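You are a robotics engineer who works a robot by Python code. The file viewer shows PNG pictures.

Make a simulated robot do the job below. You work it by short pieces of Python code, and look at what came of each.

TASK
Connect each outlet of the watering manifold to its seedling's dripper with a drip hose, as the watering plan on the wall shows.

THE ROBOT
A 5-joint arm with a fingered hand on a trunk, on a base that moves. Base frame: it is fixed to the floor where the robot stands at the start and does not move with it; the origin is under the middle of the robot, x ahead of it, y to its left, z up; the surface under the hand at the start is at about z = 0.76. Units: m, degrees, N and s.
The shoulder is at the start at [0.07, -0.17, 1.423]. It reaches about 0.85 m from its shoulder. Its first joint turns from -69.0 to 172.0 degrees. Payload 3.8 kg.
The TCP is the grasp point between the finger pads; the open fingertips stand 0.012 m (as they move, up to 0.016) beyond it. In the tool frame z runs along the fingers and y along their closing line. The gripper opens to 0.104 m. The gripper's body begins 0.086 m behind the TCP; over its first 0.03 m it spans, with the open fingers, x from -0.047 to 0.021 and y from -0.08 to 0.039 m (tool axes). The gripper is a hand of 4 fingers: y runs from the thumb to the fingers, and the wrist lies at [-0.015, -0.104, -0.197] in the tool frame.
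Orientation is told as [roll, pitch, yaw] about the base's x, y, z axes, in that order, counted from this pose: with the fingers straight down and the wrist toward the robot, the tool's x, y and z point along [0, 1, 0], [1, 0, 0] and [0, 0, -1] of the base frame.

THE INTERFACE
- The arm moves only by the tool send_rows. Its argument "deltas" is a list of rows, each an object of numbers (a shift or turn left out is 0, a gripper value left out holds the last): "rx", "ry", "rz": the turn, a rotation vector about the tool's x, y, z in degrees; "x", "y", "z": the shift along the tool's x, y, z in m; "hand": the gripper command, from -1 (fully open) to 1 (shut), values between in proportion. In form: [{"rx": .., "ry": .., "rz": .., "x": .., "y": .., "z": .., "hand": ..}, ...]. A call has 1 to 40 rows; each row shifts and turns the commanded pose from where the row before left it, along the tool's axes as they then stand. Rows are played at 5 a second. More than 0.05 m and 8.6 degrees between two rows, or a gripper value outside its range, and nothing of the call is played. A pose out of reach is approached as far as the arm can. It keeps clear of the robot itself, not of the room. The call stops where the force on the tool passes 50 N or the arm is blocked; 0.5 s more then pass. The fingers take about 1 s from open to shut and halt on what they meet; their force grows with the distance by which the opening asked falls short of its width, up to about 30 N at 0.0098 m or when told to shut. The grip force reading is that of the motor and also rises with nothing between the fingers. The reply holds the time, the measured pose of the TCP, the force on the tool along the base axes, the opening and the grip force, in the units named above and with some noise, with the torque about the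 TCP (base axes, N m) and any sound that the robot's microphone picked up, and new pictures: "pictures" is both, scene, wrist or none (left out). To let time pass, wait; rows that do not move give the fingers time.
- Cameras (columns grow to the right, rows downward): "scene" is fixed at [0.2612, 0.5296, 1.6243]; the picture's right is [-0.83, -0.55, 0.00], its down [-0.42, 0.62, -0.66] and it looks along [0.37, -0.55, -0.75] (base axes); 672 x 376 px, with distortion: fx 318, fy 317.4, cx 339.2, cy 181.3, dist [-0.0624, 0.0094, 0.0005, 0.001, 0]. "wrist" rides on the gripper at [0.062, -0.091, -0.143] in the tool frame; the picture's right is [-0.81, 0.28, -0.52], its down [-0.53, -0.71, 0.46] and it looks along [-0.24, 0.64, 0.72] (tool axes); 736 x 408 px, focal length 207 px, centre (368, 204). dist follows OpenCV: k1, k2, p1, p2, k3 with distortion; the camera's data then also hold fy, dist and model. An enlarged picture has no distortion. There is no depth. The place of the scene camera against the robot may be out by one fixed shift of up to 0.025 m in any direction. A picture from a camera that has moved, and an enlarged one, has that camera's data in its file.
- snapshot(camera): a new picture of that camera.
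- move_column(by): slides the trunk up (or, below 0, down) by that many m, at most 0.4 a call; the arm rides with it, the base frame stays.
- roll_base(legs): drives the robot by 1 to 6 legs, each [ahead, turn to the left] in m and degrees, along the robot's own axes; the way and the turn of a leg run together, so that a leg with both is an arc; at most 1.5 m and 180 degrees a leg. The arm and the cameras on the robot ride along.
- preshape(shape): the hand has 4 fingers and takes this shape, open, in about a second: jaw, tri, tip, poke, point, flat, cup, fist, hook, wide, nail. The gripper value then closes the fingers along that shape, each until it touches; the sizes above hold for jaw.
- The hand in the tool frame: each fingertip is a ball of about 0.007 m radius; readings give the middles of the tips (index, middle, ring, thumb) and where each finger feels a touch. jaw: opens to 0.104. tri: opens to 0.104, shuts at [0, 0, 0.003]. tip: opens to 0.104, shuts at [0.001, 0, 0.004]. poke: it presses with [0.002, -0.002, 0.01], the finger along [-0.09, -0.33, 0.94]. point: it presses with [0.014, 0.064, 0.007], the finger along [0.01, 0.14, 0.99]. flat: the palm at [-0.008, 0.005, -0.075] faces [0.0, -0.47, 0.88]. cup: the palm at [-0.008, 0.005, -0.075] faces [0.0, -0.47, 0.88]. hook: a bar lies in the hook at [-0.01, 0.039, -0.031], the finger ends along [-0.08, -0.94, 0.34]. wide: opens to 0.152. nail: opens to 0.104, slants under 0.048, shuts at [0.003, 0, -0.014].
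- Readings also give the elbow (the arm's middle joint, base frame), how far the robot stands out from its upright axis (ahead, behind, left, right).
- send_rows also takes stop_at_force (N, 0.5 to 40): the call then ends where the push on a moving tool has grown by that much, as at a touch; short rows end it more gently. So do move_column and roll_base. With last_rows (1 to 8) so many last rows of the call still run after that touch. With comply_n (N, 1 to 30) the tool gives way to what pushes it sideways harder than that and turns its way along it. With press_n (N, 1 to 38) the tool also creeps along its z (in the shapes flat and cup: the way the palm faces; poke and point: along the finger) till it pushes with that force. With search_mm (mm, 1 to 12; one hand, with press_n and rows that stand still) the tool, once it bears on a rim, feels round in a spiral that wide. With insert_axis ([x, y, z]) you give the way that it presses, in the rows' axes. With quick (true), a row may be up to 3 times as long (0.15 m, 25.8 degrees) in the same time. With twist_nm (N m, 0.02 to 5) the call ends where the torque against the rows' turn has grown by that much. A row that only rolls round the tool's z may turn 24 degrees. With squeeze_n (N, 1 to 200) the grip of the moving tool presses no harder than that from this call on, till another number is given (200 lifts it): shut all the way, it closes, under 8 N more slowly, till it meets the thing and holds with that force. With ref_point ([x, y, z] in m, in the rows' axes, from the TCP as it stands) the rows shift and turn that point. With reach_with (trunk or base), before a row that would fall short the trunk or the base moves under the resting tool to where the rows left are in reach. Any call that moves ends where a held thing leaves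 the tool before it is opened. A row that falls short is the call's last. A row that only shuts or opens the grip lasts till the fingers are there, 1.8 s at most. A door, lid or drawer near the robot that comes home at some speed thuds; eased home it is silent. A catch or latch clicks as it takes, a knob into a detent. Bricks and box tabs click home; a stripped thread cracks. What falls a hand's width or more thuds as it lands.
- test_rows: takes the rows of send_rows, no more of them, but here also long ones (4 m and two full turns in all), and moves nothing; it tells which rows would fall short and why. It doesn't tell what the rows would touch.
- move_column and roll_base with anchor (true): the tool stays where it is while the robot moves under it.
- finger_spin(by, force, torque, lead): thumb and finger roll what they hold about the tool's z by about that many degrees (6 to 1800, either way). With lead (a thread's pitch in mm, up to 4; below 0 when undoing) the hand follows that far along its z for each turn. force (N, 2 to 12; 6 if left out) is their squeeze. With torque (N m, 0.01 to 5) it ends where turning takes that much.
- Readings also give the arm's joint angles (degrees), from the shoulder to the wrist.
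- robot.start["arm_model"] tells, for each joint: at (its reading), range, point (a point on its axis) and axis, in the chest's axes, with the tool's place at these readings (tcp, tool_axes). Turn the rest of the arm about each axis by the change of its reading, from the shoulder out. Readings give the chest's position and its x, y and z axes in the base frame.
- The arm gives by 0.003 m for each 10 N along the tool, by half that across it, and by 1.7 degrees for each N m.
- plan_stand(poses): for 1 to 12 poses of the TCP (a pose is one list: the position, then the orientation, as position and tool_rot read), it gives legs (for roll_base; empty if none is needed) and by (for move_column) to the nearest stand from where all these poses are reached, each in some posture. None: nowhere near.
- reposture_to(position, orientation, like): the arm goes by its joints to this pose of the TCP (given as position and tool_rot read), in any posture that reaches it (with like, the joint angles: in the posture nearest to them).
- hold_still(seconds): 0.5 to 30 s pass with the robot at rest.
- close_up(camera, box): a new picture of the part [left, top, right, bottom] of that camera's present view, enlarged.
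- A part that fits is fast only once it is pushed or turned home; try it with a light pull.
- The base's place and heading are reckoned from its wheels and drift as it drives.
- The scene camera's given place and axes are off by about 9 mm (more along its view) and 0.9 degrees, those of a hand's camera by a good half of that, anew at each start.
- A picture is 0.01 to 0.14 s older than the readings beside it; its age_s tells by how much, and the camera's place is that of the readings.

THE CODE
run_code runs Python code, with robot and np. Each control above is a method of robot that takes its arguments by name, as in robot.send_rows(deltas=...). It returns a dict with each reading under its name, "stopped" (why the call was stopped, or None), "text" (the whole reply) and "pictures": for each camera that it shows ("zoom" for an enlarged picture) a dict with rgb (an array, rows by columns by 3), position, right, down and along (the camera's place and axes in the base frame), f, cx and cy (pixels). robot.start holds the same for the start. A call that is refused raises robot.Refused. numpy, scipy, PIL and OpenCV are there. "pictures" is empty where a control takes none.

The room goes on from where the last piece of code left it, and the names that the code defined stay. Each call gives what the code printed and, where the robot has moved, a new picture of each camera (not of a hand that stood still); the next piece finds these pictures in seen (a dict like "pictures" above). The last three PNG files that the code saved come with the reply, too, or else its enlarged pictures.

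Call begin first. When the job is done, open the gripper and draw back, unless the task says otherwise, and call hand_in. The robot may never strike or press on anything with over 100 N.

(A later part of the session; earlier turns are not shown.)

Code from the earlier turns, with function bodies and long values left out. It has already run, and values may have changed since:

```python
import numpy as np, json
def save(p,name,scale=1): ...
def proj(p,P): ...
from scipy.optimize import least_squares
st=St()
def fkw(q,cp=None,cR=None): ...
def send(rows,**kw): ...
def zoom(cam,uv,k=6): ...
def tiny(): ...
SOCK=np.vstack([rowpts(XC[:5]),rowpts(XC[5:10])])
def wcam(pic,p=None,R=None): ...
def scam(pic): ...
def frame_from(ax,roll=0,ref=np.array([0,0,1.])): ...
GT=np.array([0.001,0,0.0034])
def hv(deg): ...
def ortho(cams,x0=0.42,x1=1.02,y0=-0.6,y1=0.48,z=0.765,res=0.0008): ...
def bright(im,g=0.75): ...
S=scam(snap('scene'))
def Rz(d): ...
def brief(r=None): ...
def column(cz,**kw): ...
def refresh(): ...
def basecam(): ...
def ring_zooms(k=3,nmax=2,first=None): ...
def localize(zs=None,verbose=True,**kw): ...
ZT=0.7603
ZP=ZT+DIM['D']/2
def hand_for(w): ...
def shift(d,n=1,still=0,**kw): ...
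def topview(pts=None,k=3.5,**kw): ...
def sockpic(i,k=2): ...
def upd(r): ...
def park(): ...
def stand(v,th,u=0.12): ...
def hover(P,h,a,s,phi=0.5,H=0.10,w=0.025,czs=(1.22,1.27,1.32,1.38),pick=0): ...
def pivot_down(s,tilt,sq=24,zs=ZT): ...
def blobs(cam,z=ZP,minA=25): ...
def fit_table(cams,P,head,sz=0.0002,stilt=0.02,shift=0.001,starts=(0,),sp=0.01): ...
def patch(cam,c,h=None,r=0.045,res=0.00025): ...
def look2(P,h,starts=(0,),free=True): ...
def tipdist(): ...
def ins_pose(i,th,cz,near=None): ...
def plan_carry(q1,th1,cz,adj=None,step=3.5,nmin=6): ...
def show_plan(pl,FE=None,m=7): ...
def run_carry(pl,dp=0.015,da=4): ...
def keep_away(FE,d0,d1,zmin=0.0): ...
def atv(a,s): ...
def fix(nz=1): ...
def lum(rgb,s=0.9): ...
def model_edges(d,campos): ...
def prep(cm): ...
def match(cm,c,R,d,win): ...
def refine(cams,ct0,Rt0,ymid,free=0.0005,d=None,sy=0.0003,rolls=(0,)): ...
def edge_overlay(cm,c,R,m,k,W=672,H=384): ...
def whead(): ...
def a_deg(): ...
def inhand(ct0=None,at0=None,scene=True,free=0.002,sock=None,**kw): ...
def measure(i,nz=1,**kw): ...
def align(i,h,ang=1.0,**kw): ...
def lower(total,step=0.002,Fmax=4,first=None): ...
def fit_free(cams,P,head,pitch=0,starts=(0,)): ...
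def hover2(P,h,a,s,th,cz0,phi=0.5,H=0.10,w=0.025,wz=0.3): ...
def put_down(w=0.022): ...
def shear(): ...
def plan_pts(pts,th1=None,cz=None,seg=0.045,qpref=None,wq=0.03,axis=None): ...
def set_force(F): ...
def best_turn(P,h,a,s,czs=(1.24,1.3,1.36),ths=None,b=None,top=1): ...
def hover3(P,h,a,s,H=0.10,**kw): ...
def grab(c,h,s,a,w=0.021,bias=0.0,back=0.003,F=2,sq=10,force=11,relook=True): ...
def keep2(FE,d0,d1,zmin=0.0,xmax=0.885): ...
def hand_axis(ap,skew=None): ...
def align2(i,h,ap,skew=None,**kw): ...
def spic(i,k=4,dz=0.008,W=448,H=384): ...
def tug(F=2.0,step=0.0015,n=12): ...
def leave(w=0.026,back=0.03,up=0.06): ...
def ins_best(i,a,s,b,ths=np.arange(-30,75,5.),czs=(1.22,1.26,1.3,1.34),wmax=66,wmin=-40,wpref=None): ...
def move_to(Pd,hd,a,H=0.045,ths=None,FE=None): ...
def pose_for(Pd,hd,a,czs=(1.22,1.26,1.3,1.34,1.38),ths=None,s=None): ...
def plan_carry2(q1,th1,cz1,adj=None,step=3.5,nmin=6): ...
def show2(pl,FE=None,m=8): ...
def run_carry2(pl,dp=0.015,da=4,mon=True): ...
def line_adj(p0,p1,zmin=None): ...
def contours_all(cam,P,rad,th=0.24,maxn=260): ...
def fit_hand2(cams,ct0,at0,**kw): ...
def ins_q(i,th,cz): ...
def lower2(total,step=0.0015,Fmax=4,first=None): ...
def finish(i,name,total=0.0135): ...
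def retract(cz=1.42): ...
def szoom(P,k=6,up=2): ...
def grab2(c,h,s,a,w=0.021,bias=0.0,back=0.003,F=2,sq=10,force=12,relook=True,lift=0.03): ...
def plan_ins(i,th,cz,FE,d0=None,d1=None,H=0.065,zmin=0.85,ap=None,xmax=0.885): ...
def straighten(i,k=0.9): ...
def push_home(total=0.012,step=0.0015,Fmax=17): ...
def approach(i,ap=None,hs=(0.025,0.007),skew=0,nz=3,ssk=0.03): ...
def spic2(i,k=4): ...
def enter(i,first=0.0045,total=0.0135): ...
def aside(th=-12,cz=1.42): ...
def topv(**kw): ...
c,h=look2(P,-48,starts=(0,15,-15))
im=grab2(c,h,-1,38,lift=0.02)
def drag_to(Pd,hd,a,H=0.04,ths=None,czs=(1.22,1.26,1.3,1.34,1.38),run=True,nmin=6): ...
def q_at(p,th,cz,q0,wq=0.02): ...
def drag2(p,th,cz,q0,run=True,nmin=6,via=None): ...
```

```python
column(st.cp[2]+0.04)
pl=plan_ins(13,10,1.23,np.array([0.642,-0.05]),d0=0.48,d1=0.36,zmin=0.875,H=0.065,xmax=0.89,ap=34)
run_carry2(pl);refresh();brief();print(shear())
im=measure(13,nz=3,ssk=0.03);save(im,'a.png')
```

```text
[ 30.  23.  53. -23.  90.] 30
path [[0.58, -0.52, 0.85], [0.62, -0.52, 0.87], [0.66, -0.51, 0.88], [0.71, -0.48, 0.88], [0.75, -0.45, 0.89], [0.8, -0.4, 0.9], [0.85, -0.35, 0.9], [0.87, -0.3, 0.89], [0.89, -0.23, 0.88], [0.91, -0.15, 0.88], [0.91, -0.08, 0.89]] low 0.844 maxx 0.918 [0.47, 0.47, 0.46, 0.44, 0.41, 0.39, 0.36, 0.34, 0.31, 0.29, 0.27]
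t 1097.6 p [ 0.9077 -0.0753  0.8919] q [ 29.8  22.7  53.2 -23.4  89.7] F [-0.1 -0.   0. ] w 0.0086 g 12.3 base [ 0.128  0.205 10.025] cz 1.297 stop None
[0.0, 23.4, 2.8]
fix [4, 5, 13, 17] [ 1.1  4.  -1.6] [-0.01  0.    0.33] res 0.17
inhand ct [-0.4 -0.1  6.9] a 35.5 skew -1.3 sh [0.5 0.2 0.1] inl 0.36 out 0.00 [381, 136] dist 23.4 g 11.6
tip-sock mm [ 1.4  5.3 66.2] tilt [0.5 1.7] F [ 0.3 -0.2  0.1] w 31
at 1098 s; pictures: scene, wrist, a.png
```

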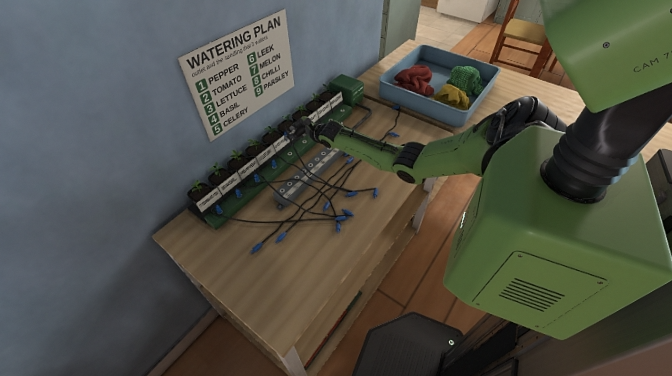

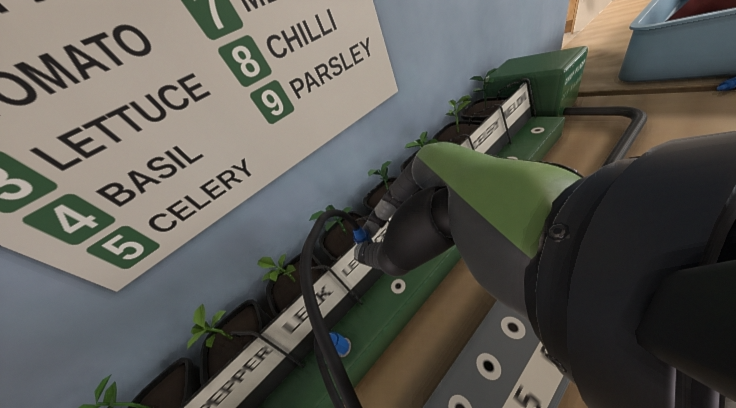

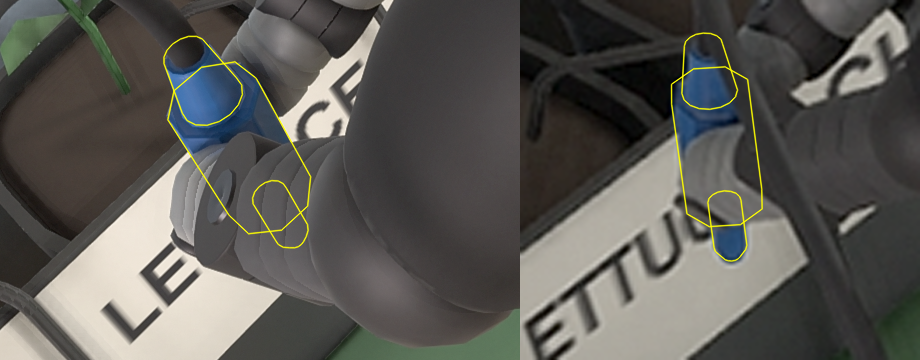

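```python
def insert(i,name,ap=None,sq=21,**kw):
    im=approach(i,ap=ap,**kw);d=(st.tip-SOCK[i])*1e3
    if np.hypot(d[0],d[1])>1.5:
        im=approach(i,ap=ap,hs=(0.007,),**kw);d=(st.tip-SOCK[i])*1e3
    pic=spic2(i);save(im,'a.png')
    if np.hypot(d[0],d[1])>2.2 or d[2]<2: print('NOT ALIGNED');save(np.hstack([pic,sockpic(i,1)]),'b.png');return False
    send([{'hand':1.0}],squeeze_n=sq)
    im2,ok=enter(i,first=d[2]*1e-3-0.003,total=d[2]*1e-3+0.006);res=False
    if ok: straighten(i,0.7);res=finish(i,name,0.0165)
    else: save(im2,'a.png')
    save(np.hstack([pic,spic(i,3),sockpic(i,1)]),'b.png');print('RESULT',res);return res
insert(13,'G')
```

```text
fix [4, 16, 17] [ 1.   4.5 -0.2] [ 0.04 -0.01  0.29] res 0.06
inhand ct [-0.2 -0.1  7. ] a 38.0 skew 0.7 sh [-1.   0.6 -0.5] inl 0.41 out 0.00 [402, 185] dist 23.4 g 12.1
tip-sock mm [ 0.7  0.6 25.2] tilt [2.7 0.7] F [ 0.2  0.1 -0.3] w 30
fix [4, 16, 17] [ 1.3  4.7 -0. ] [-0.01 -0.    0.23] res 0.06
inhand ct [-0.4 -0.1  7. ] a 36.0 skew -1.0 sh [ 0.1  0.4 -0.1] inl 0.50 out 0.00 [388, 145] dist 23.4 g 11.6
tip-sock mm [-1.2  0.4  7.6] tilt [-2.2 -0.2] F [ 0.   0.2 -0.1] w 30
[0.0, 23.4, 2.8]
4.6:[-0.0, -0.0, -0.1]/23.5 6.1:[-0.5, 0.4, -0.4]/23.0 7.6:[-0.2, 0.0, -0.1]/23.0 9.1:[0.8, -0.3, 0.5]/23.0 10.6:[0.9, -0.5, 1.4]/23.0 12.1:[0.2, -0.0, 2.4]/21.0 13.6:[-0.1, -0.5, 3.0]/21.0 g 21.4
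fix [4, 16, 17] [ 0.5  4.2 -0.5] [ 0.03 -0.    0.2 ] res 0.15
inhand ct [ 1.  -0.6  5.5] a 40.0 skew 1.9 sh [ 0.2  0.4 -0. ] inl 0.47 out 0.00 [388, 100] dist 21.0 g 21.3
tip-sock mm [ 0.6  0.3 -2.1] tilt [ 2.7 -0.6] F [ 0.2 -0.5  3.1] w 30
[1.5, 21.0, 2.1] [True, False, False, True]
straighten [ 0.4 -0.4 -0. ]
   1120.8 heard: snap
1.5:[-0.1, 0.2, 2.9]/21.0 3.0:[0.1, -0.5, 3.5]/21.0 4.5:[0.4, -0.2, 4.9]/21.0 6.0:[-0.5, -1.1, 6.4]/20.4 7.5:[-0.1, -0.6, 6.7]/20.4 9.0:[-0.4, -1.4, 8.3]/20.4 10.5:[-0.8, -1.1, 9.2]/20.4 12.0:[-0.1, -1.6, 10.5]/20.4 13.5:[-0.6, -0.6, 7.4]/20.4 [0.9, 20.4, 2.4] [True, False, False, True]
tug [5.2, 4.3, 2.8, 0.1, -3.1] 
F [-0.7  0.3  0.3]
RESULT True
at 1132 s; pictures: scene, wrist, a.png, b.png
```

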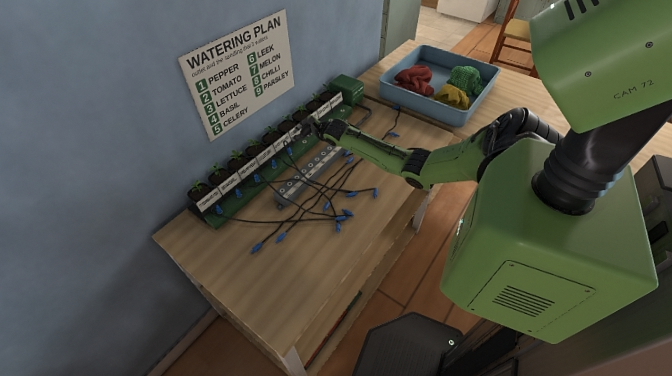

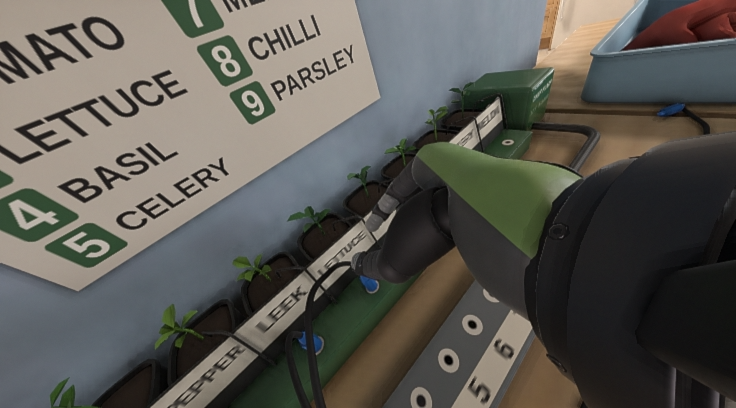

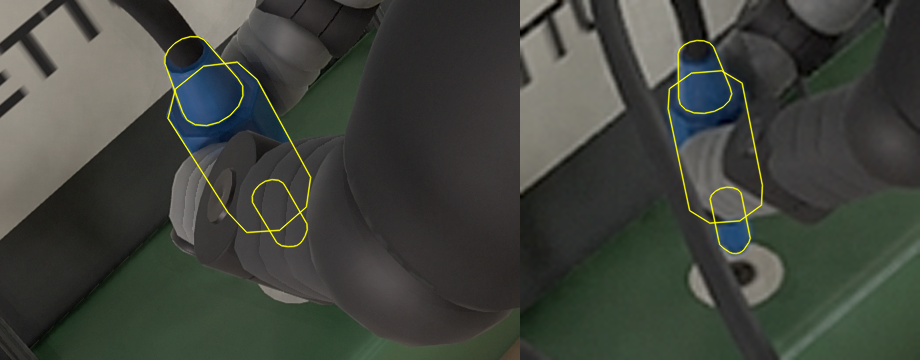

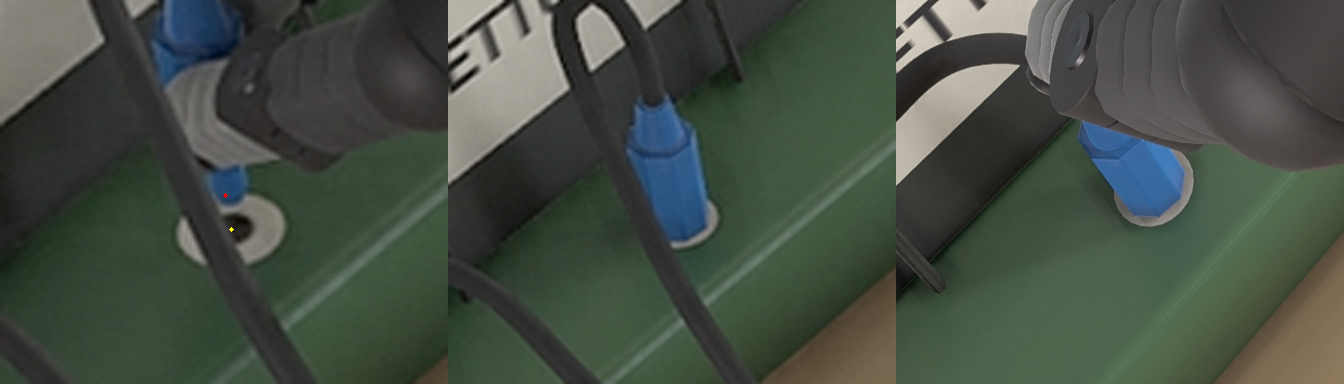

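```python
aside();save(topview(),'b.png')
a=szoom([0.61,0.0],6,2);save(a,'a.png')
```

```text
at 1141 s; pictures: scene, wrist, b.png, a.png
```

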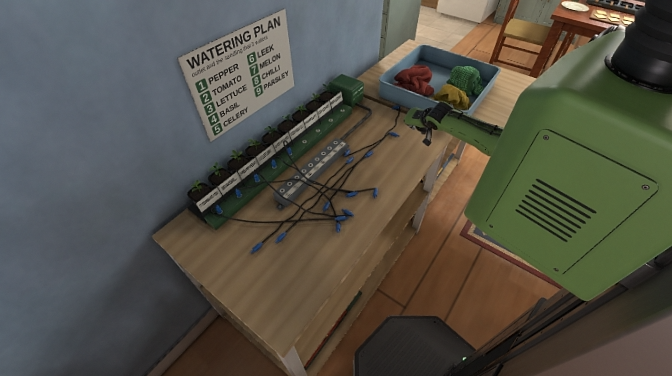

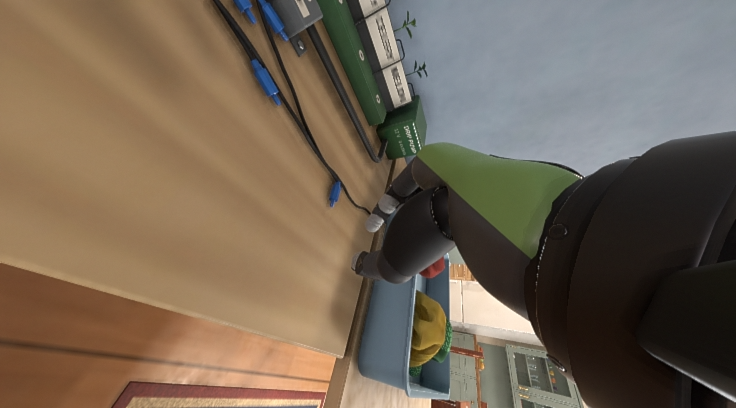

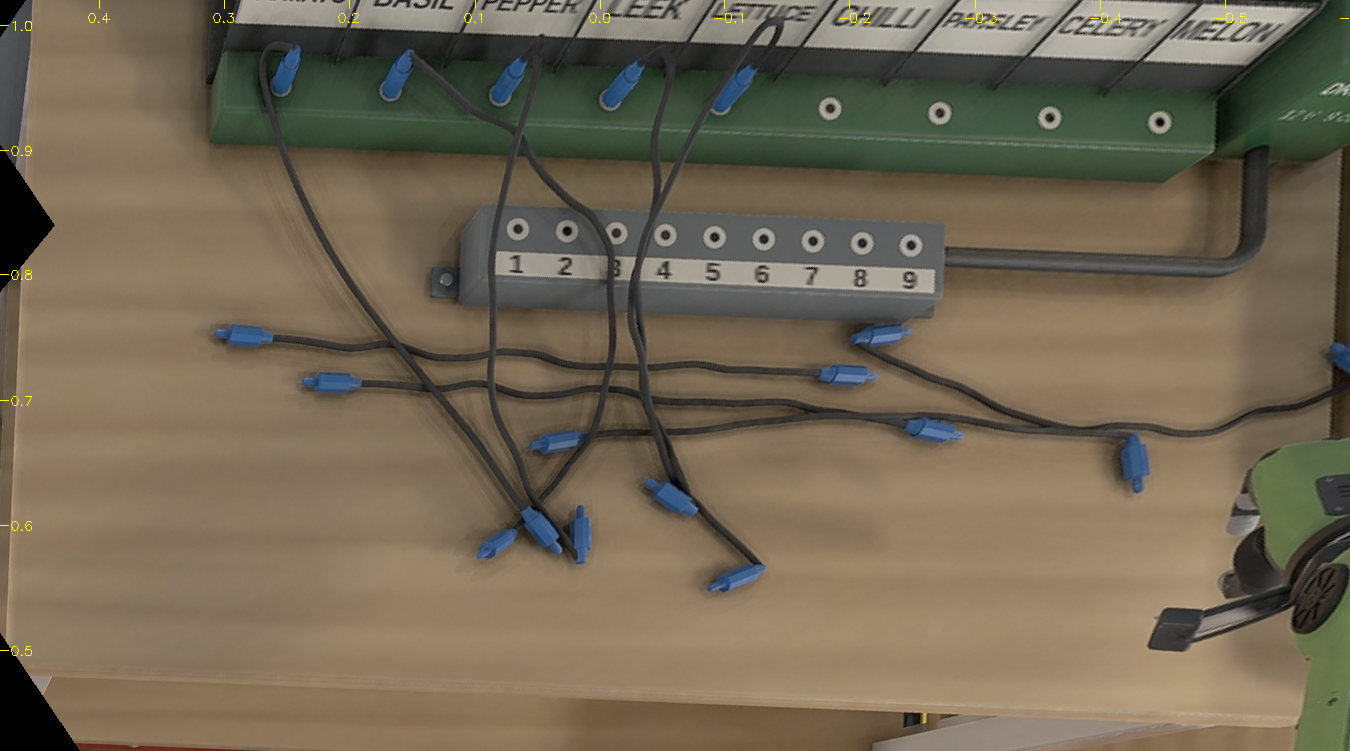

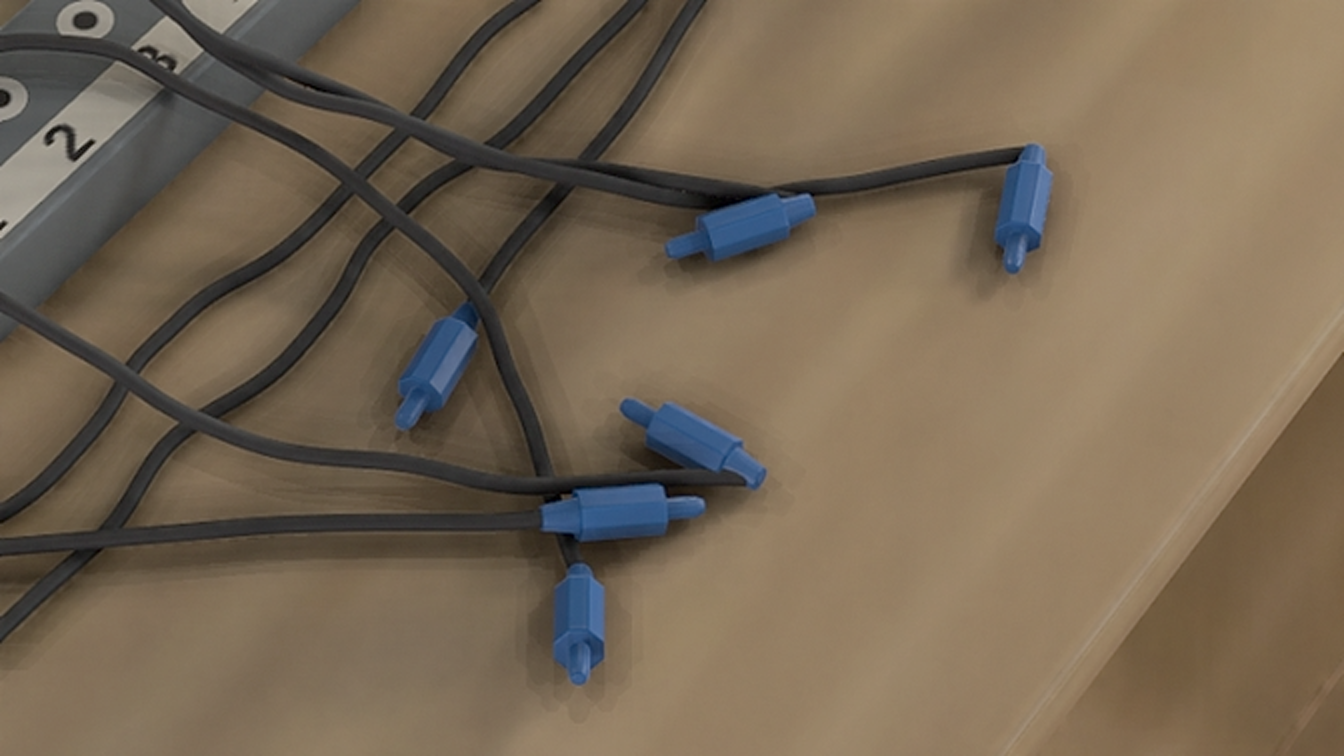

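```python
for v in (0.21,0.1,0.0,-0.1,-0.2):
    b=stand(v,0);print('v',v)
    for i in (0,3,5): print('  ins',i,ins_best(i,33,1,b,ths=np.arange(-40,75,5.),czs=(1.16,1.22,1.28,1.34),wmax=30,wmin=-30,wpref=0))
    for nm,P,h in (('H',(0.595,0.015),0),('H-30',(0.595,0.015),-30),('F',(0.585,0.083),125),('G',(0.622,-0.056),60),('E',(0.56,-0.11),112)):
        print('  ',nm,best_turn(np.array(P),h,35,1,b=b,czs=(1.2,1.26,1.32,1.38),ths=np.arange(-50,112,5.)))
tiny()
```

```text
v 0.21
  ins 0 (1.58, np.float64(45.0), 1.34, -3, array([-21.,  48.,  67.,  16., -18.]))
  ins 3 (2.45, np.float64(40.0), 1.34, -9, array([-21.,  51.,  57.,  25., -16.]))
  ins 5 (3.42, np.float64(35.0), 1.28, -6, array([-26.,  61.,  58.,  32.,  -8.]))
   H [(15.61, np.float64(75.0), 1.38, -11, array([ -47.,   30.,   86.,  -80., -157.]))]
   H-30 [(27.61, np.float64(70.0), 1.38, -15, array([ -42.,   31.,   86.,  -85., -160.]))]
   F [(4.11, np.float64(65.0), 1.38, 123, array([-46.,  40.,  49.,  47.,  85.]))]
   G [(1.36, np.float64(20.0), 1.32, 58, array([-29.,  41.,  90., -17.,  99.]))]
   E [(5.37, np.float64(50.0), 1.32, 112, array([-48.,  47.,  35.,  64.,  89.]))]
v 0.1
  ins 0 (0.9, np.float64(45.0), 1.34, -10, array([-10.,  36.,  76.,  -6., -28.]))
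  ins 3 (1.62, np.float64(40.0), 1.34, -13, array([-15.,  42.,  73.,   2., -22.]))
  ins 5 (2.07, np.float64(40.0), 1.34, -9, array([-20.,  49.,  63.,  18., -17.]))
   H [(2.74, np.float64(90.0), 1.38, 0, array([ -49.,   27.,   88.,  -83., -154.]))]
   H-30 []
   F [(3.58, np.float64(70.0), 1.38, 128, array([-45.,  40.,  63.,  33.,  86.]))]
   G [(0.41, np.float64(20.0), 1.38, 61, array([-17.,  21.,  82., -18.,  76.]))]
   E [(3.6, np.float64(55.0), 1.38, 112, array([-45.,  40.,  47.,  48.,  86.]))]
v 0.0
  ins 0 (0.44, np.float64(50.0), 1.34, -7, array([ -4.,  31.,  74., -11., -34.]))
  ins 3 (0.94, np.float64(45.0), 1.34, -9, array([-11.,  38.,  76.,  -4., -27.]))
  ins 5 (1.37, np.float64(45.0), 1.34, -4, array([-20.,  46.,  70.,  11., -19.]))
   H [(14.72, np.float64(100.0), 1.38, 10, array([ -47.,   28.,   89.,  -85., -155.]))]
   H-30 []
   F [(2.71, np.float64(65.0), 1.32, 123, array([-45.,  47.,  91.,   4.,  93.]))]
   G [(0.65, np.float64(5.0), 1.38, 61, array([ -4.,  -4.,  76., -23.,  45.]))]
   E [(2.26, np.float64(55.0), 1.38, 112, array([-45.,  40.,  68.,  28.,  86.]))]
v -0.1
  ins 0 (0.17, np.float64(55.0), 1.34, -3, array([  4.,  27.,  68., -12., -38.]))
  ins 3 (0.48, np.float64(50.0), 1.34, -6, array([ -5.,  33.,  75., -10., -32.]))
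  ins 5 (0.87, np.float64(45.0), 1.34, -10, array([ -8.,  35.,  76.,  -8., -30.]))
   H []
   H-30 []
   F [(2.34, np.float64(80.0), 1.38, 127, array([-36.,  39.,  73.,  10.,  92.]))]
   G [(13.22, np.float64(10.0), 1.38, 70, array([ -1.,  -9.,  72., -22.,  38.]))]
   E [(2.38, np.float64(60.0), 1.38, 114, array([-43.,  37.,  77.,  15.,  85.]))]
v -0.2
  ins 0 (0.04, np.float64(55.0), 1.28, -3, array([ 16.,  20.,  70., -25., -47.]))
  ins 3 (0.2, np.float64(55.0), 1.34, -3, array([  2.,  29.,  70., -12., -37.]))
  ins 5 (0.41, np.float64(50.0), 1.34, -7, array([ -2.,  30.,  74., -11., -35.]))
   H []
   H-30 []
   F [(1.96, np.float64(85.0), 1.38, 123, array([-27.,  37.,  72.,  -0.,  95.]))]
   G []
   E [(1.81, np.float64(60.0), 1.32, 112, array([-41.,  40.,  98.,  -9.,  89.]))]
at 1141 s; pictures: t.png
```

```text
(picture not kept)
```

```python
for v in (0.21,0.1,0.0,-0.1):
    b=stand(v,0);print('v',v)
    for i in (0,1): print('  ins',i,ins_best(i,35,-1,b,ths=np.arange(-40,75,5.),czs=(1.16,1.22,1.28,1.34),wmax=70,wmin=-30,wpref=35))
    for nm,P,h in (('H',(0.595,0.015),0),('H-30',(0.595,0.015),-30),('H-60',(0.595,0.015),-60)):
        print('  ',nm,best_turn(np.array(P),h,37,-1,b=b,czs=(1.2,1.26,1.32,1.38),ths=np.arange(-50,112,5.)))
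    print('   I vertical',[best_turn(np.array([0.597,0.047]),-140,5,s,b=b,czs=(1.26,1.32,1.38,1.44),ths=np.arange(-50,112,5.)) for s in (-1,1)])
tiny()
```

```text
v 0.21
  ins 0 (0.35, np.float64(5.0), 1.28, 44, array([ 16.,   5.,  72., -25.,  72.]))
  ins 1 (0.16, np.float64(0.0), 1.28, 40, array([ 18.,   3.,  69., -24.,  70.]))
   H [(1.99, np.float64(45.0), 1.38, 0, array([-45.,  42.,  76.,  22., -14.]))]
   H-30 [(1.56, np.float64(30.0), 1.38, -27, array([-32.,  31.,  88.,  -7., -17.]))]
   H-60 [(4.62, np.float64(-10.0), 1.38, -55, array([ -4.,  -9.,  78., -24., -63.]))]
   I vertical [[(1.72, np.float64(65.0), 1.44, -139, array([-36.,  32.,  78., -65., 127.]))], []]
v 0.1
  ins 0 (1.47, np.float64(15.0), 1.28, 53, array([ 14.,   6.,  74., -26.,  74.]))
  ins 1 (0.97, np.float64(10.0), 1.28, 50, array([ 16.,   4.,  73., -26.,  71.]))
   H [(1.53, np.float64(50.0), 1.38, 1, array([-42.,  36.,  86.,   7., -17.]))]
   H-30 [(0.82, np.float64(25.0), 1.38, -31, array([-20.,  11.,  91., -22., -38.]))]
   H-60 []
   I vertical [[(2.32, np.float64(70.0), 1.44, -141, array([-26.,  28.,  78., -77., 127.]))], []]
v 0.0
  ins 0 (2.97, np.float64(20.0), 1.28, 61, array([ 18.,   2.,  69., -24.,  70.]))
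  ins 1 (2.38, np.float64(20.0), 1.28, 58, array([ 15.,   6.,  73., -26.,  74.]))
   H [(1.23, np.float64(55.0), 1.38, 0, array([-35.,  30.,  91.,  -6., -20.]))]
   H-30 [(1.54, np.float64(20.0), 1.38, -28, array([-10.,  -5.,  85., -25., -58.]))]
   H-60 []
   I vertical [[(3.54, np.float64(75.0), 1.44, -143, array([-16.,  26.,  73., -84., 128.]))], []]
v -0.1
  ins 0 (4.89, np.float64(30.0), 1.22, 68, array([ 20.,   6.,  77., -35.,  73.]))
  ins 1 (4.15, np.float64(25.0), 1.28, 65, array([ 21.,   3.,  65., -23.,  70.]))
   H [(1.24, np.float64(60.0), 1.38, 1, array([-27.,  24.,  90., -15., -24.]))]
   H-30 [(15.94, np.float64(25.0), 1.38, -19, array([ -5., -10.,  79., -24., -65.]))]
   H-60 [(21.21, np.float64(110.0), 1.38, -73, array([-46.,  36.,  87., -81.,  97.]))]
   I vertical [[(10.48, np.float64(85.0), 1.44, -131, array([-12.,  27.,  69., -82., 125.]))], []]
at 1141 s; pictures: t.png
```

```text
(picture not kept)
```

```python
retract(1.47)
P=np.array([0.595,0.015]);hover3(P,-12,37,-1,czs=(1.34,1.38),H=0.1);brief()
def wtop(P,r=0.07,k=3,res=0.0002):
    z=wcam(zoom('wrist',proj(basecam(),np.r_[P[:2],ZP]),k))
    return bright(ortho([z],x0=P[0]-r,x1=P[0]+r,y0=P[1]-r,y1=P[1]+r,z=0.764,res=res))
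def stop_(P,r=0.07,res=0.0002):
    z=scam(zoom('scene',proj(S,np.r_[P[:2],ZP]),6))
    return bright(ortho([z],x0=P[0]-r,x1=P[0]+r,y0=P[1]-r,y1=P[1]+r,z=0.764,res=res))
Pc=np.array([0.6,0.04]);a=wtop(Pc,k=2.5);b=stop_(Pc);save(np.hstack([a[:700,:700],b[:700,:700]]),'a.png')
```

```text
(2.31, np.float64(34.0), 1.34, -14, array([-42.,  43.,  94.,  -0., -11.]))
hover [ 0.129  0.205 34.433] [-43.1  43.8  93.9   0.7 -11.1] 1.338 {'pos': 0.0, 'phi': 0.4908, 'skew': 0.1929, 'a': 37.3986, 'turn': 0.0}
t 1149.5 p [0.5909 0.0189 0.874 ] q [-43.4  43.9  94.8  -0.1 -10.8] F [-0.2  0.1 -0. ] w 0.0198 g 0.2 base [ 0.128  0.206 34.425] cz 1.438 stop None
at 1149 s; pictures: scene, wrist, a.png
```

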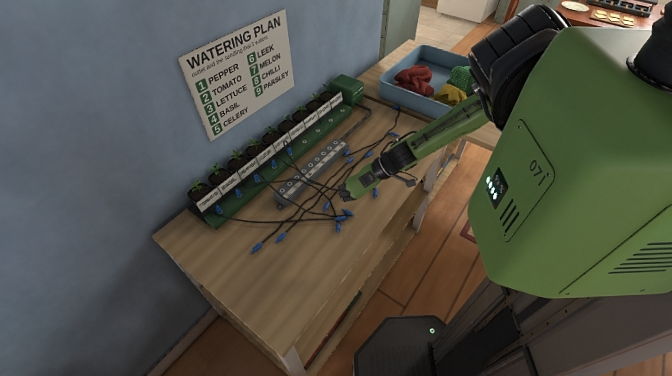

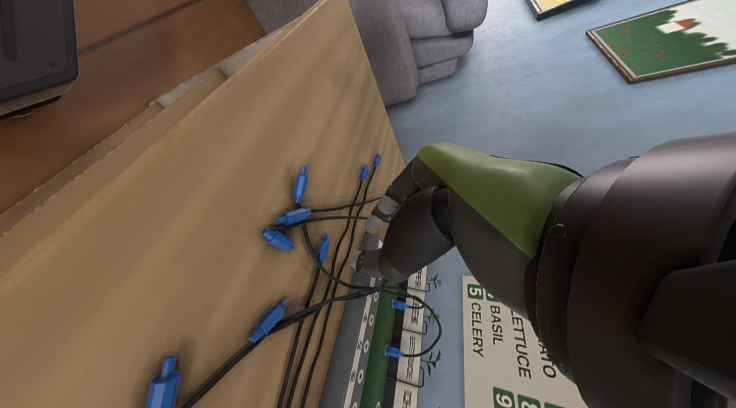

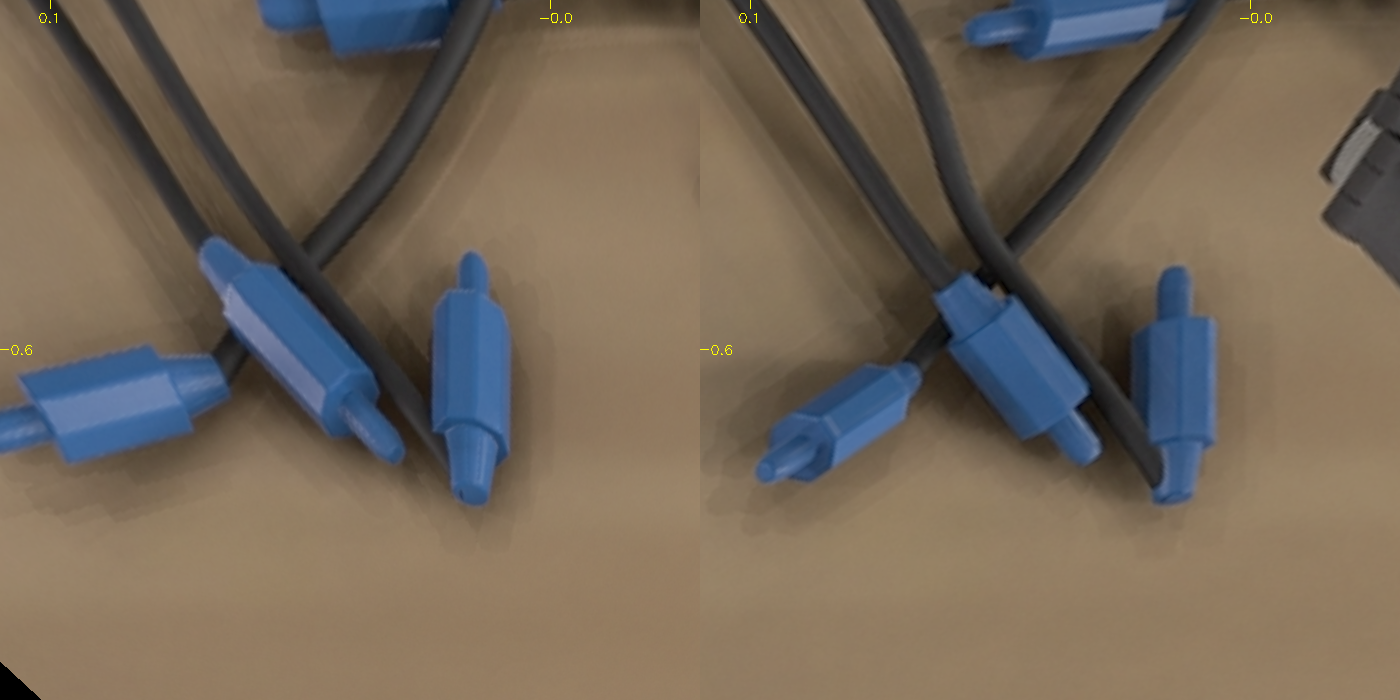

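```python
def finger_to(k,P):
    g=st.p+st.R@st.tips[k];return shift(np.r_[P[0]-g[0],P[1]-g[1],0])
def touch_table(F=1.2,lift=0.0012):
    g=st.p+st.R@GT
    if g[2]-ZT>0.025: column(st.cp[2]-(g[2]-ZT-0.023))
    r=column(st.cp[2]-0.022,stop_at_force=F);refresh()
    print('touch h %.1f'%(((st.p+st.R@GT)[2]-ZT)*1e3),st.F.round(1),[t is not None for t in st.r['touch']])
    if lift: upd(robot.move_column(by=lift))
send([{'hand':hand_for(0.03)},{},{}]);fix(2)
finger_to(0,[0.617,0.031]);touch_table()
shift([-0.002,-0.012,0],n=4);shift([-0.006,-0.016,0],n=5);print(st.F.round(1))
column(st.cp[2]+0.1);refresh()
a=wtop(Pc,k=2.5);b=stop_(Pc);save(np.hstack([a[:700,:700],b[:700,:700]]),'a.png')
```

```text
touch h 8.4 [ 0.1 -0.1  1.5] [True, False, False, True]
[-0.3  0.2  0.3]
at 1162 s; pictures: scene, wrist, a.png
```

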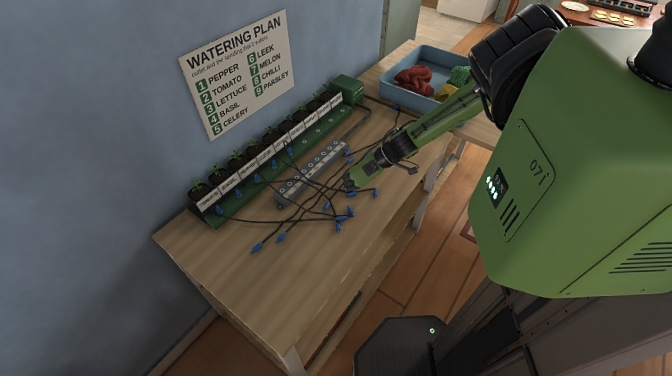

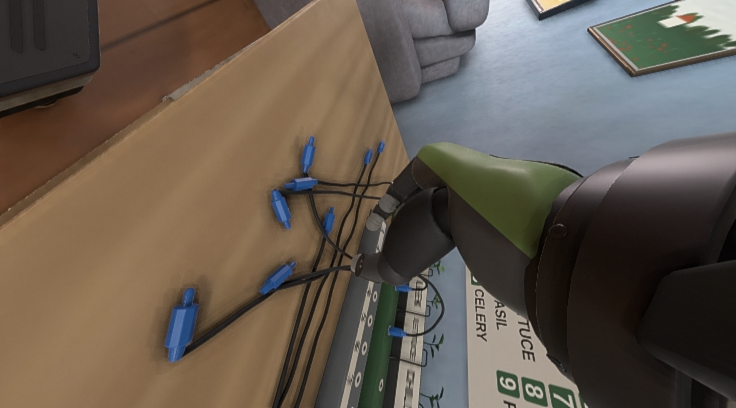

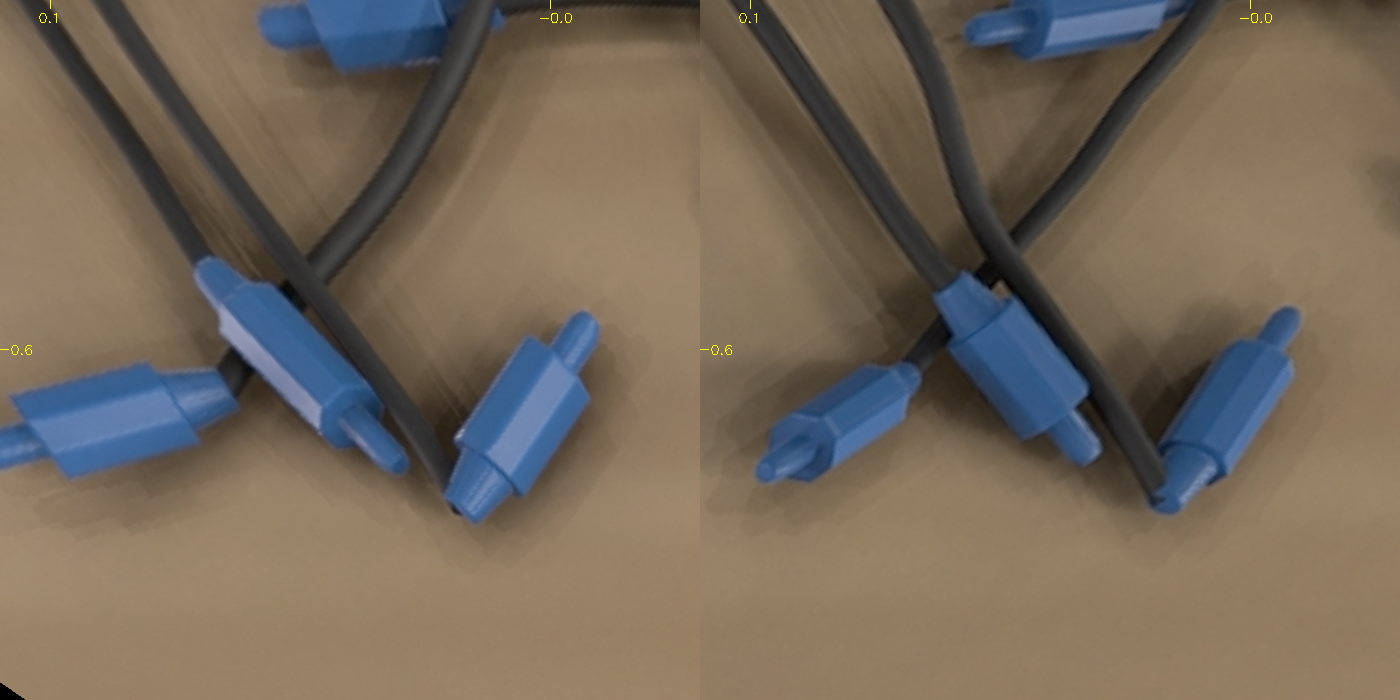

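```python
_look2=look2
def look3(P,h,starts=(0,)):
    st.sel=(np.r_[P[:2],ZP],frame_from(hv(h),0))
    try: return _look2(P,h,starts=starts)
    finally: st.sel=None
P=np.array([0.588,0.004]);hover3(P,-33,37,-1,czs=(1.34,1.38),H=0.1);brief()
c,h=look3(P,-33);save(st.pz,'b.png')
im=grab2(c,h,-1,37,lift=0.03);save(im,'a.png');brief()
```

```text
(0.54, np.float64(25.0), 1.38, -34, array([-29.,  27.,  89., -12., -20.]))
hover [ 0.129  0.207 25.316] [-29.   27.6  89.4 -11.9 -20.1] 1.38 {'pos': 0.0, 'phi': 0.4984, 'skew': 0.0746, 'a': 37.1409, 'turn': 0.0}
t 1167.3 p [0.5868 0.0048 0.8735] q [-29.2  27.7  90.2 -12.4 -20. ] F [ 0.1  0.2 -0.4] w 0.0228 g 0.0 base [ 0.128  0.205 25.354] cz 1.479 stop None
plug [0.5865 0.0044 0.7659] head -34.2 pitch -0.5 inl 0.92
relook [-0.8  0.1  0.8] -0.1 inl 0.83
down [-1.  -0.9  8.7] [-0.5 -0.1  2.1] [True, False, False, False]
closed 9.7 [0.9, 22.6, 1.0] [0.6 0.5 3.1]
force 12.1 shear [1.3, 23.0, 0.4]
inhand ct [ 9.7  0.  -2.8] a 28.9 skew -15.7 sh [0. 0. 0.] inl 0.12 out 0.12 [515] dist 23.0 g 12.5
fit doubtful -> nominal
t 1181.8 p [0.5827 0.0055 0.8148] q [-29.4  27.1  89.8 -11.9 -20.6] F [-0.  -0.2 -0.2] w 0.0064 g 12.5 base [ 0.128  0.205 25.354] cz 1.423 stop None
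at 1182 s; pictures: scene, wrist, b.png, a.png
```

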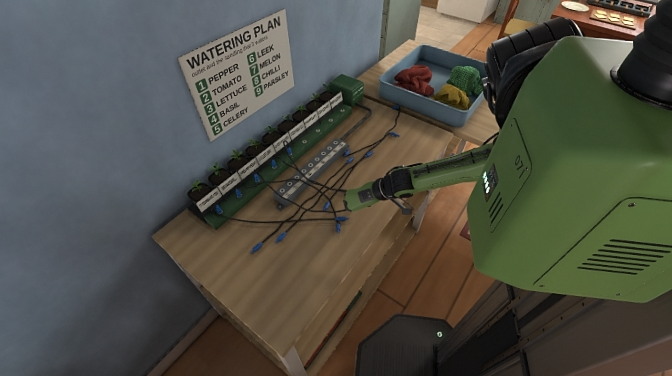

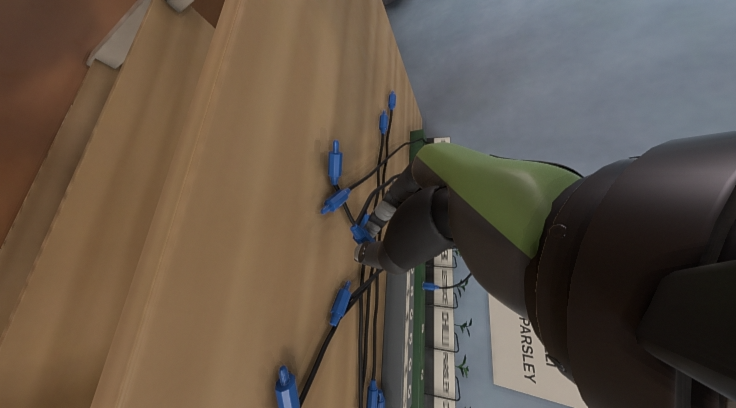

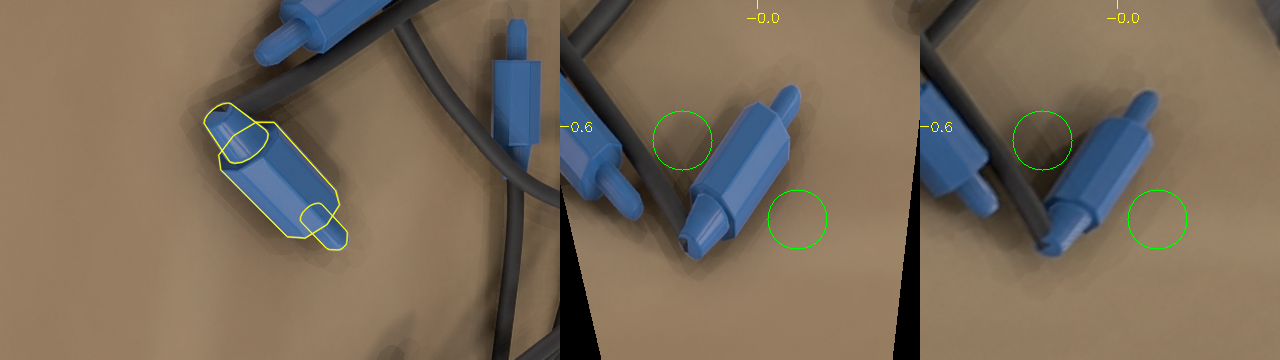

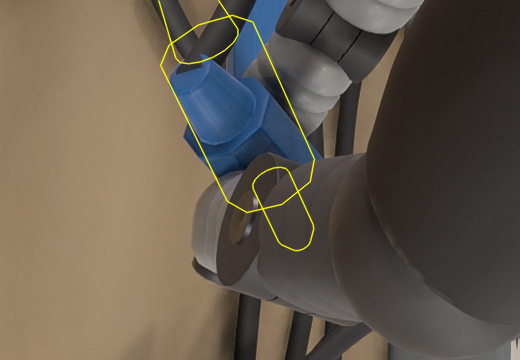

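```python
def plan_out(i,th,cz,via,H=0.06,ap=None,nmin=10):
    sv=st.at.copy();st.at=atv(ap if ap else max(a_deg(),33 if st.s<0 else 26),st.s)
    try: q1,w=ins_q(i,th,cz)
    finally: st.at=sv
    print(q1.round(),round(w))
    p1=fkw(q1,np.r_[st.cp[:2],cz+H],Rz(th-st.base[2])@st.cR)[0]
    P=np.vstack([st.p,np.array(via,float).reshape(-1,3),p1]);L=np.r_[0,np.cumsum(np.linalg.norm(np.diff(P,axis=0),axis=1))]
    adj=lambda p,t: np.array([np.interp(t*L[-1],L,P[:,j]) for j in range(3)])
    pl=plan_carry2(q1,th,cz+H,adj=adj,nmin=nmin);show2(pl,m=11);print([x[0].round().tolist() for x in pl[::3]]);return pl
column(st.cp[2]+0.03)
pl=plan_out(0,5,1.28,[(0.68,-0.0,0.875),(0.76,0.03,0.885)],ap=36)
run_carry2(pl);refresh();brief();print(shear())
im=measure(0,nz=3,ssk=0.03);save(im,'a.png')
```

```text
[ 16.   5.  73. -27.  72.] 44
path [[0.58, 0.01, 0.85], [0.61, 0.0, 0.85], [0.63, 0.0, 0.86], [0.66, 0.0, 0.87], [0.68, 0.0, 0.88], [0.71, 0.01, 0.88], [0.73, 0.02, 0.88], [0.76, 0.03, 0.88], [0.78, 0.04, 0.89], [0.8, 0.06, 0.89], [0.81, 0.08, 0.89]] low 0.836 maxx 0.821 
[[-29.0, 27.0, 90.0, -12.0, -21.0], [-18.0, 28.0, 92.0, -22.0, 14.0], [-2.0, 21.0, 88.0, -29.0, 41.0], [12.0, 9.0, 78.0, -29.0, 64.0]]
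t 1213.7 p [0.8127 0.0824 0.8853] q [ 16.1   4.7  72.7 -26.8  71.4] F [-0.5  0.3  0. ] w 0.0045 g 12.0 base [0.128 0.206 4.965] cz 1.342 stop None
[3.5, 23.0, 2.2]
fix [8, 15, 16, 17] [-0.1  5.9 -0.2] [ 0.01 -0.01  0.36] res 0.14
inhand ct [ 2.9 -0.1  2.8] a 8.8 skew -0.3 sh [-0.6 -0.8  0. ] inl 0.23 out 0.02 [384, 123] dist 23.0 g 12.1
tip-sock mm [-9.6 -0.5 68.2] tilt [-19.1 -18.6] F [-0.1 -0.2 -0.2] w 45
at 1214 s; pictures: scene, wrist, a.png
```

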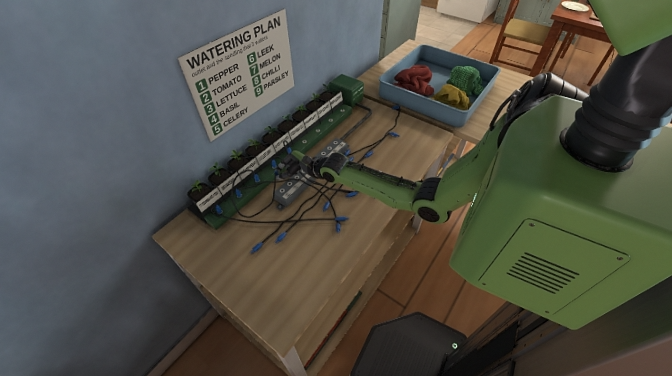

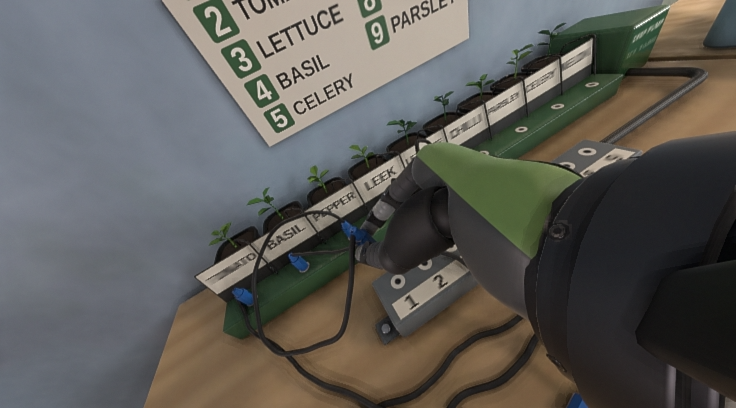

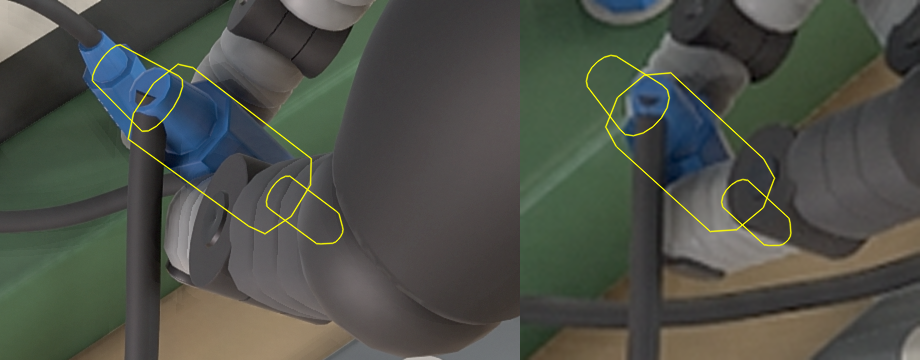

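```python
column(st.cp[2]-0.03);st.ct,st.at=np.array([-0.001,0,0.005]),atv(28,-1)
im=measure(0,nz=3,ssk=0.12); save(im,'a.png'); print(shear(),st.r['touch'])
```

```text
fix [7, 8, 14, 15, 16, 17] [-0.8  5.4  0.3] [-0.02 -0.01  0.36] res 0.15
inhand ct [ 0.1 -0.   4.1] a 27.0 skew 8.4 sh [-0.3  0.1 -0.1] inl 0.43 out 0.00 [374, 83] dist 23.0 g 12.3
tip-sock mm [-2.3  2.4 32.4] tilt [ -0.3 -12.4] F [-0.2 -0.2 -0.4] w 44
[3.5, 23.0, 2.2] [[0.0022, 0.007, 0.0048], None, None, [0.0, -0.0065, 0.0027]]
at 1216 s; pictures: scene, wrist, a.png
```

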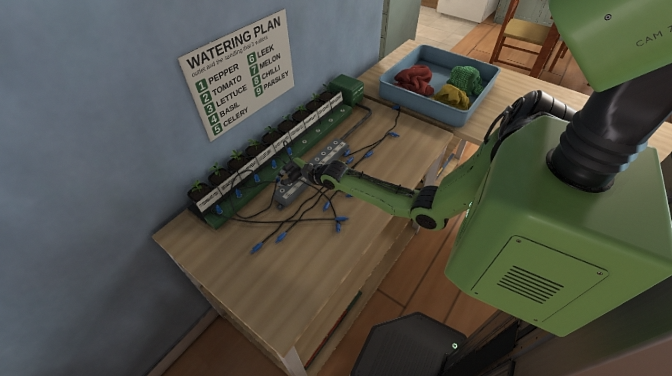

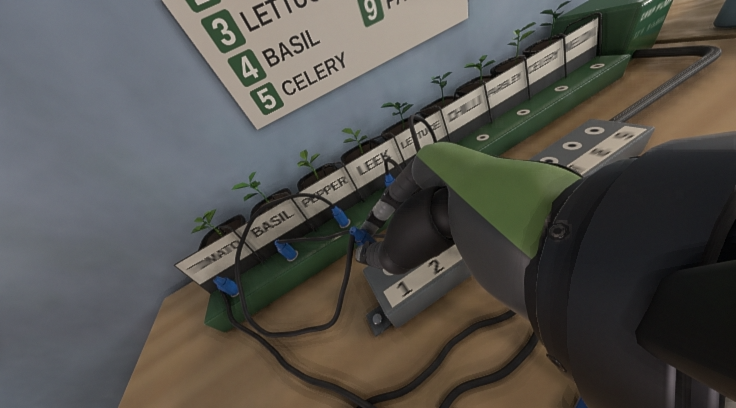

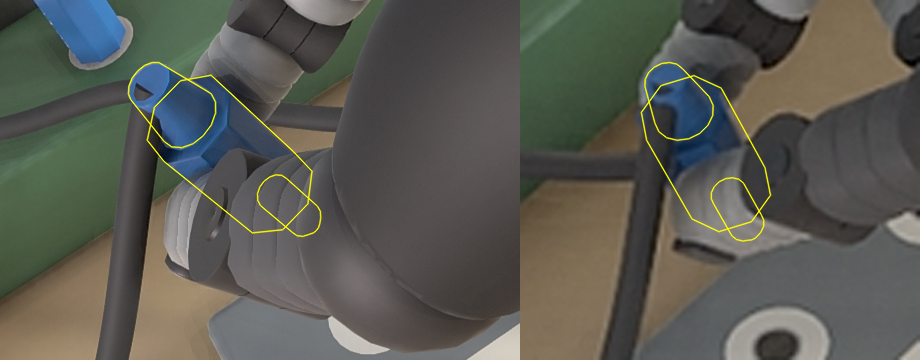

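```python
refresh();localize(ring_zooms(k=2.5,nmax=3))
im=measure(0,nz=3,ssk=0.12)
im=approach(0,ap=32,skew=0.1,hs=(0.018,0.006),ssk=0.12);save(im,'a.png');save(np.hstack([spic2(0),sockpic(0,1)]),'b.png')
```

```text
loc rings [7, 8, 14, 15, 16, 17] d(mm) [-0.9  5.5  0.3] deg [-0.02 -0.01  0.37] res 0.13 Twb [ 0.0022  0.0045 -0.7362]
fix [7, 8, 14, 15, 16, 17] [-0.1 -0.1  0.2] [-0.02 -0.02 -0.  ] res 0.11
inhand ct [ 0. -0.  4.] a 26.7 skew 8.4 sh [-0.3 -0.1 -0.1] inl 0.41 out 0.00 [389, 85] dist 23.0 g 12.0
tip-sock mm [-2.5  2.  32.5] tilt [ -0.5 -12.7] F [-0.2 -0.4  0. ] w 44
fix [5, 6, 7, 8, 14, 15, 16, 17] [ 1.  0. -1.] [ 0.01 -0.03 -0.04] res 0.15
inhand ct [ 0.5 -0.   4.8] a 30.0 skew 8.6 sh [-0.3  0.2 -0.1] inl 0.44 out 0.02 [421, 82] dist 23.0 g 11.8
tip-sock mm [ 1.9  1.7 18.4] tilt [ 0.1 -3.3] F [-0.2  0.2  0.3] w 44
fix [5, 6, 7, 8, 14, 15, 16, 17] [2.1 0.3 0.5] [-0.14 -0.07  0.09] res 0.11
inhand ct [ 0.1 -0.   4.5] a 28.0 skew 8.1 sh [-0.1  0.1 -0. ] inl 0.50 out 0.00 [395, 90] dist 23.0 g 11.6
tip-sock mm [-0.7 -0.7  4.9] tilt [-1.7 -4.3] F [ 0.  -0.5  0.2] w 44
[3.5, 23.0, 2.2]
at 1221 s; pictures: scene, wrist, a.png, b.png
```

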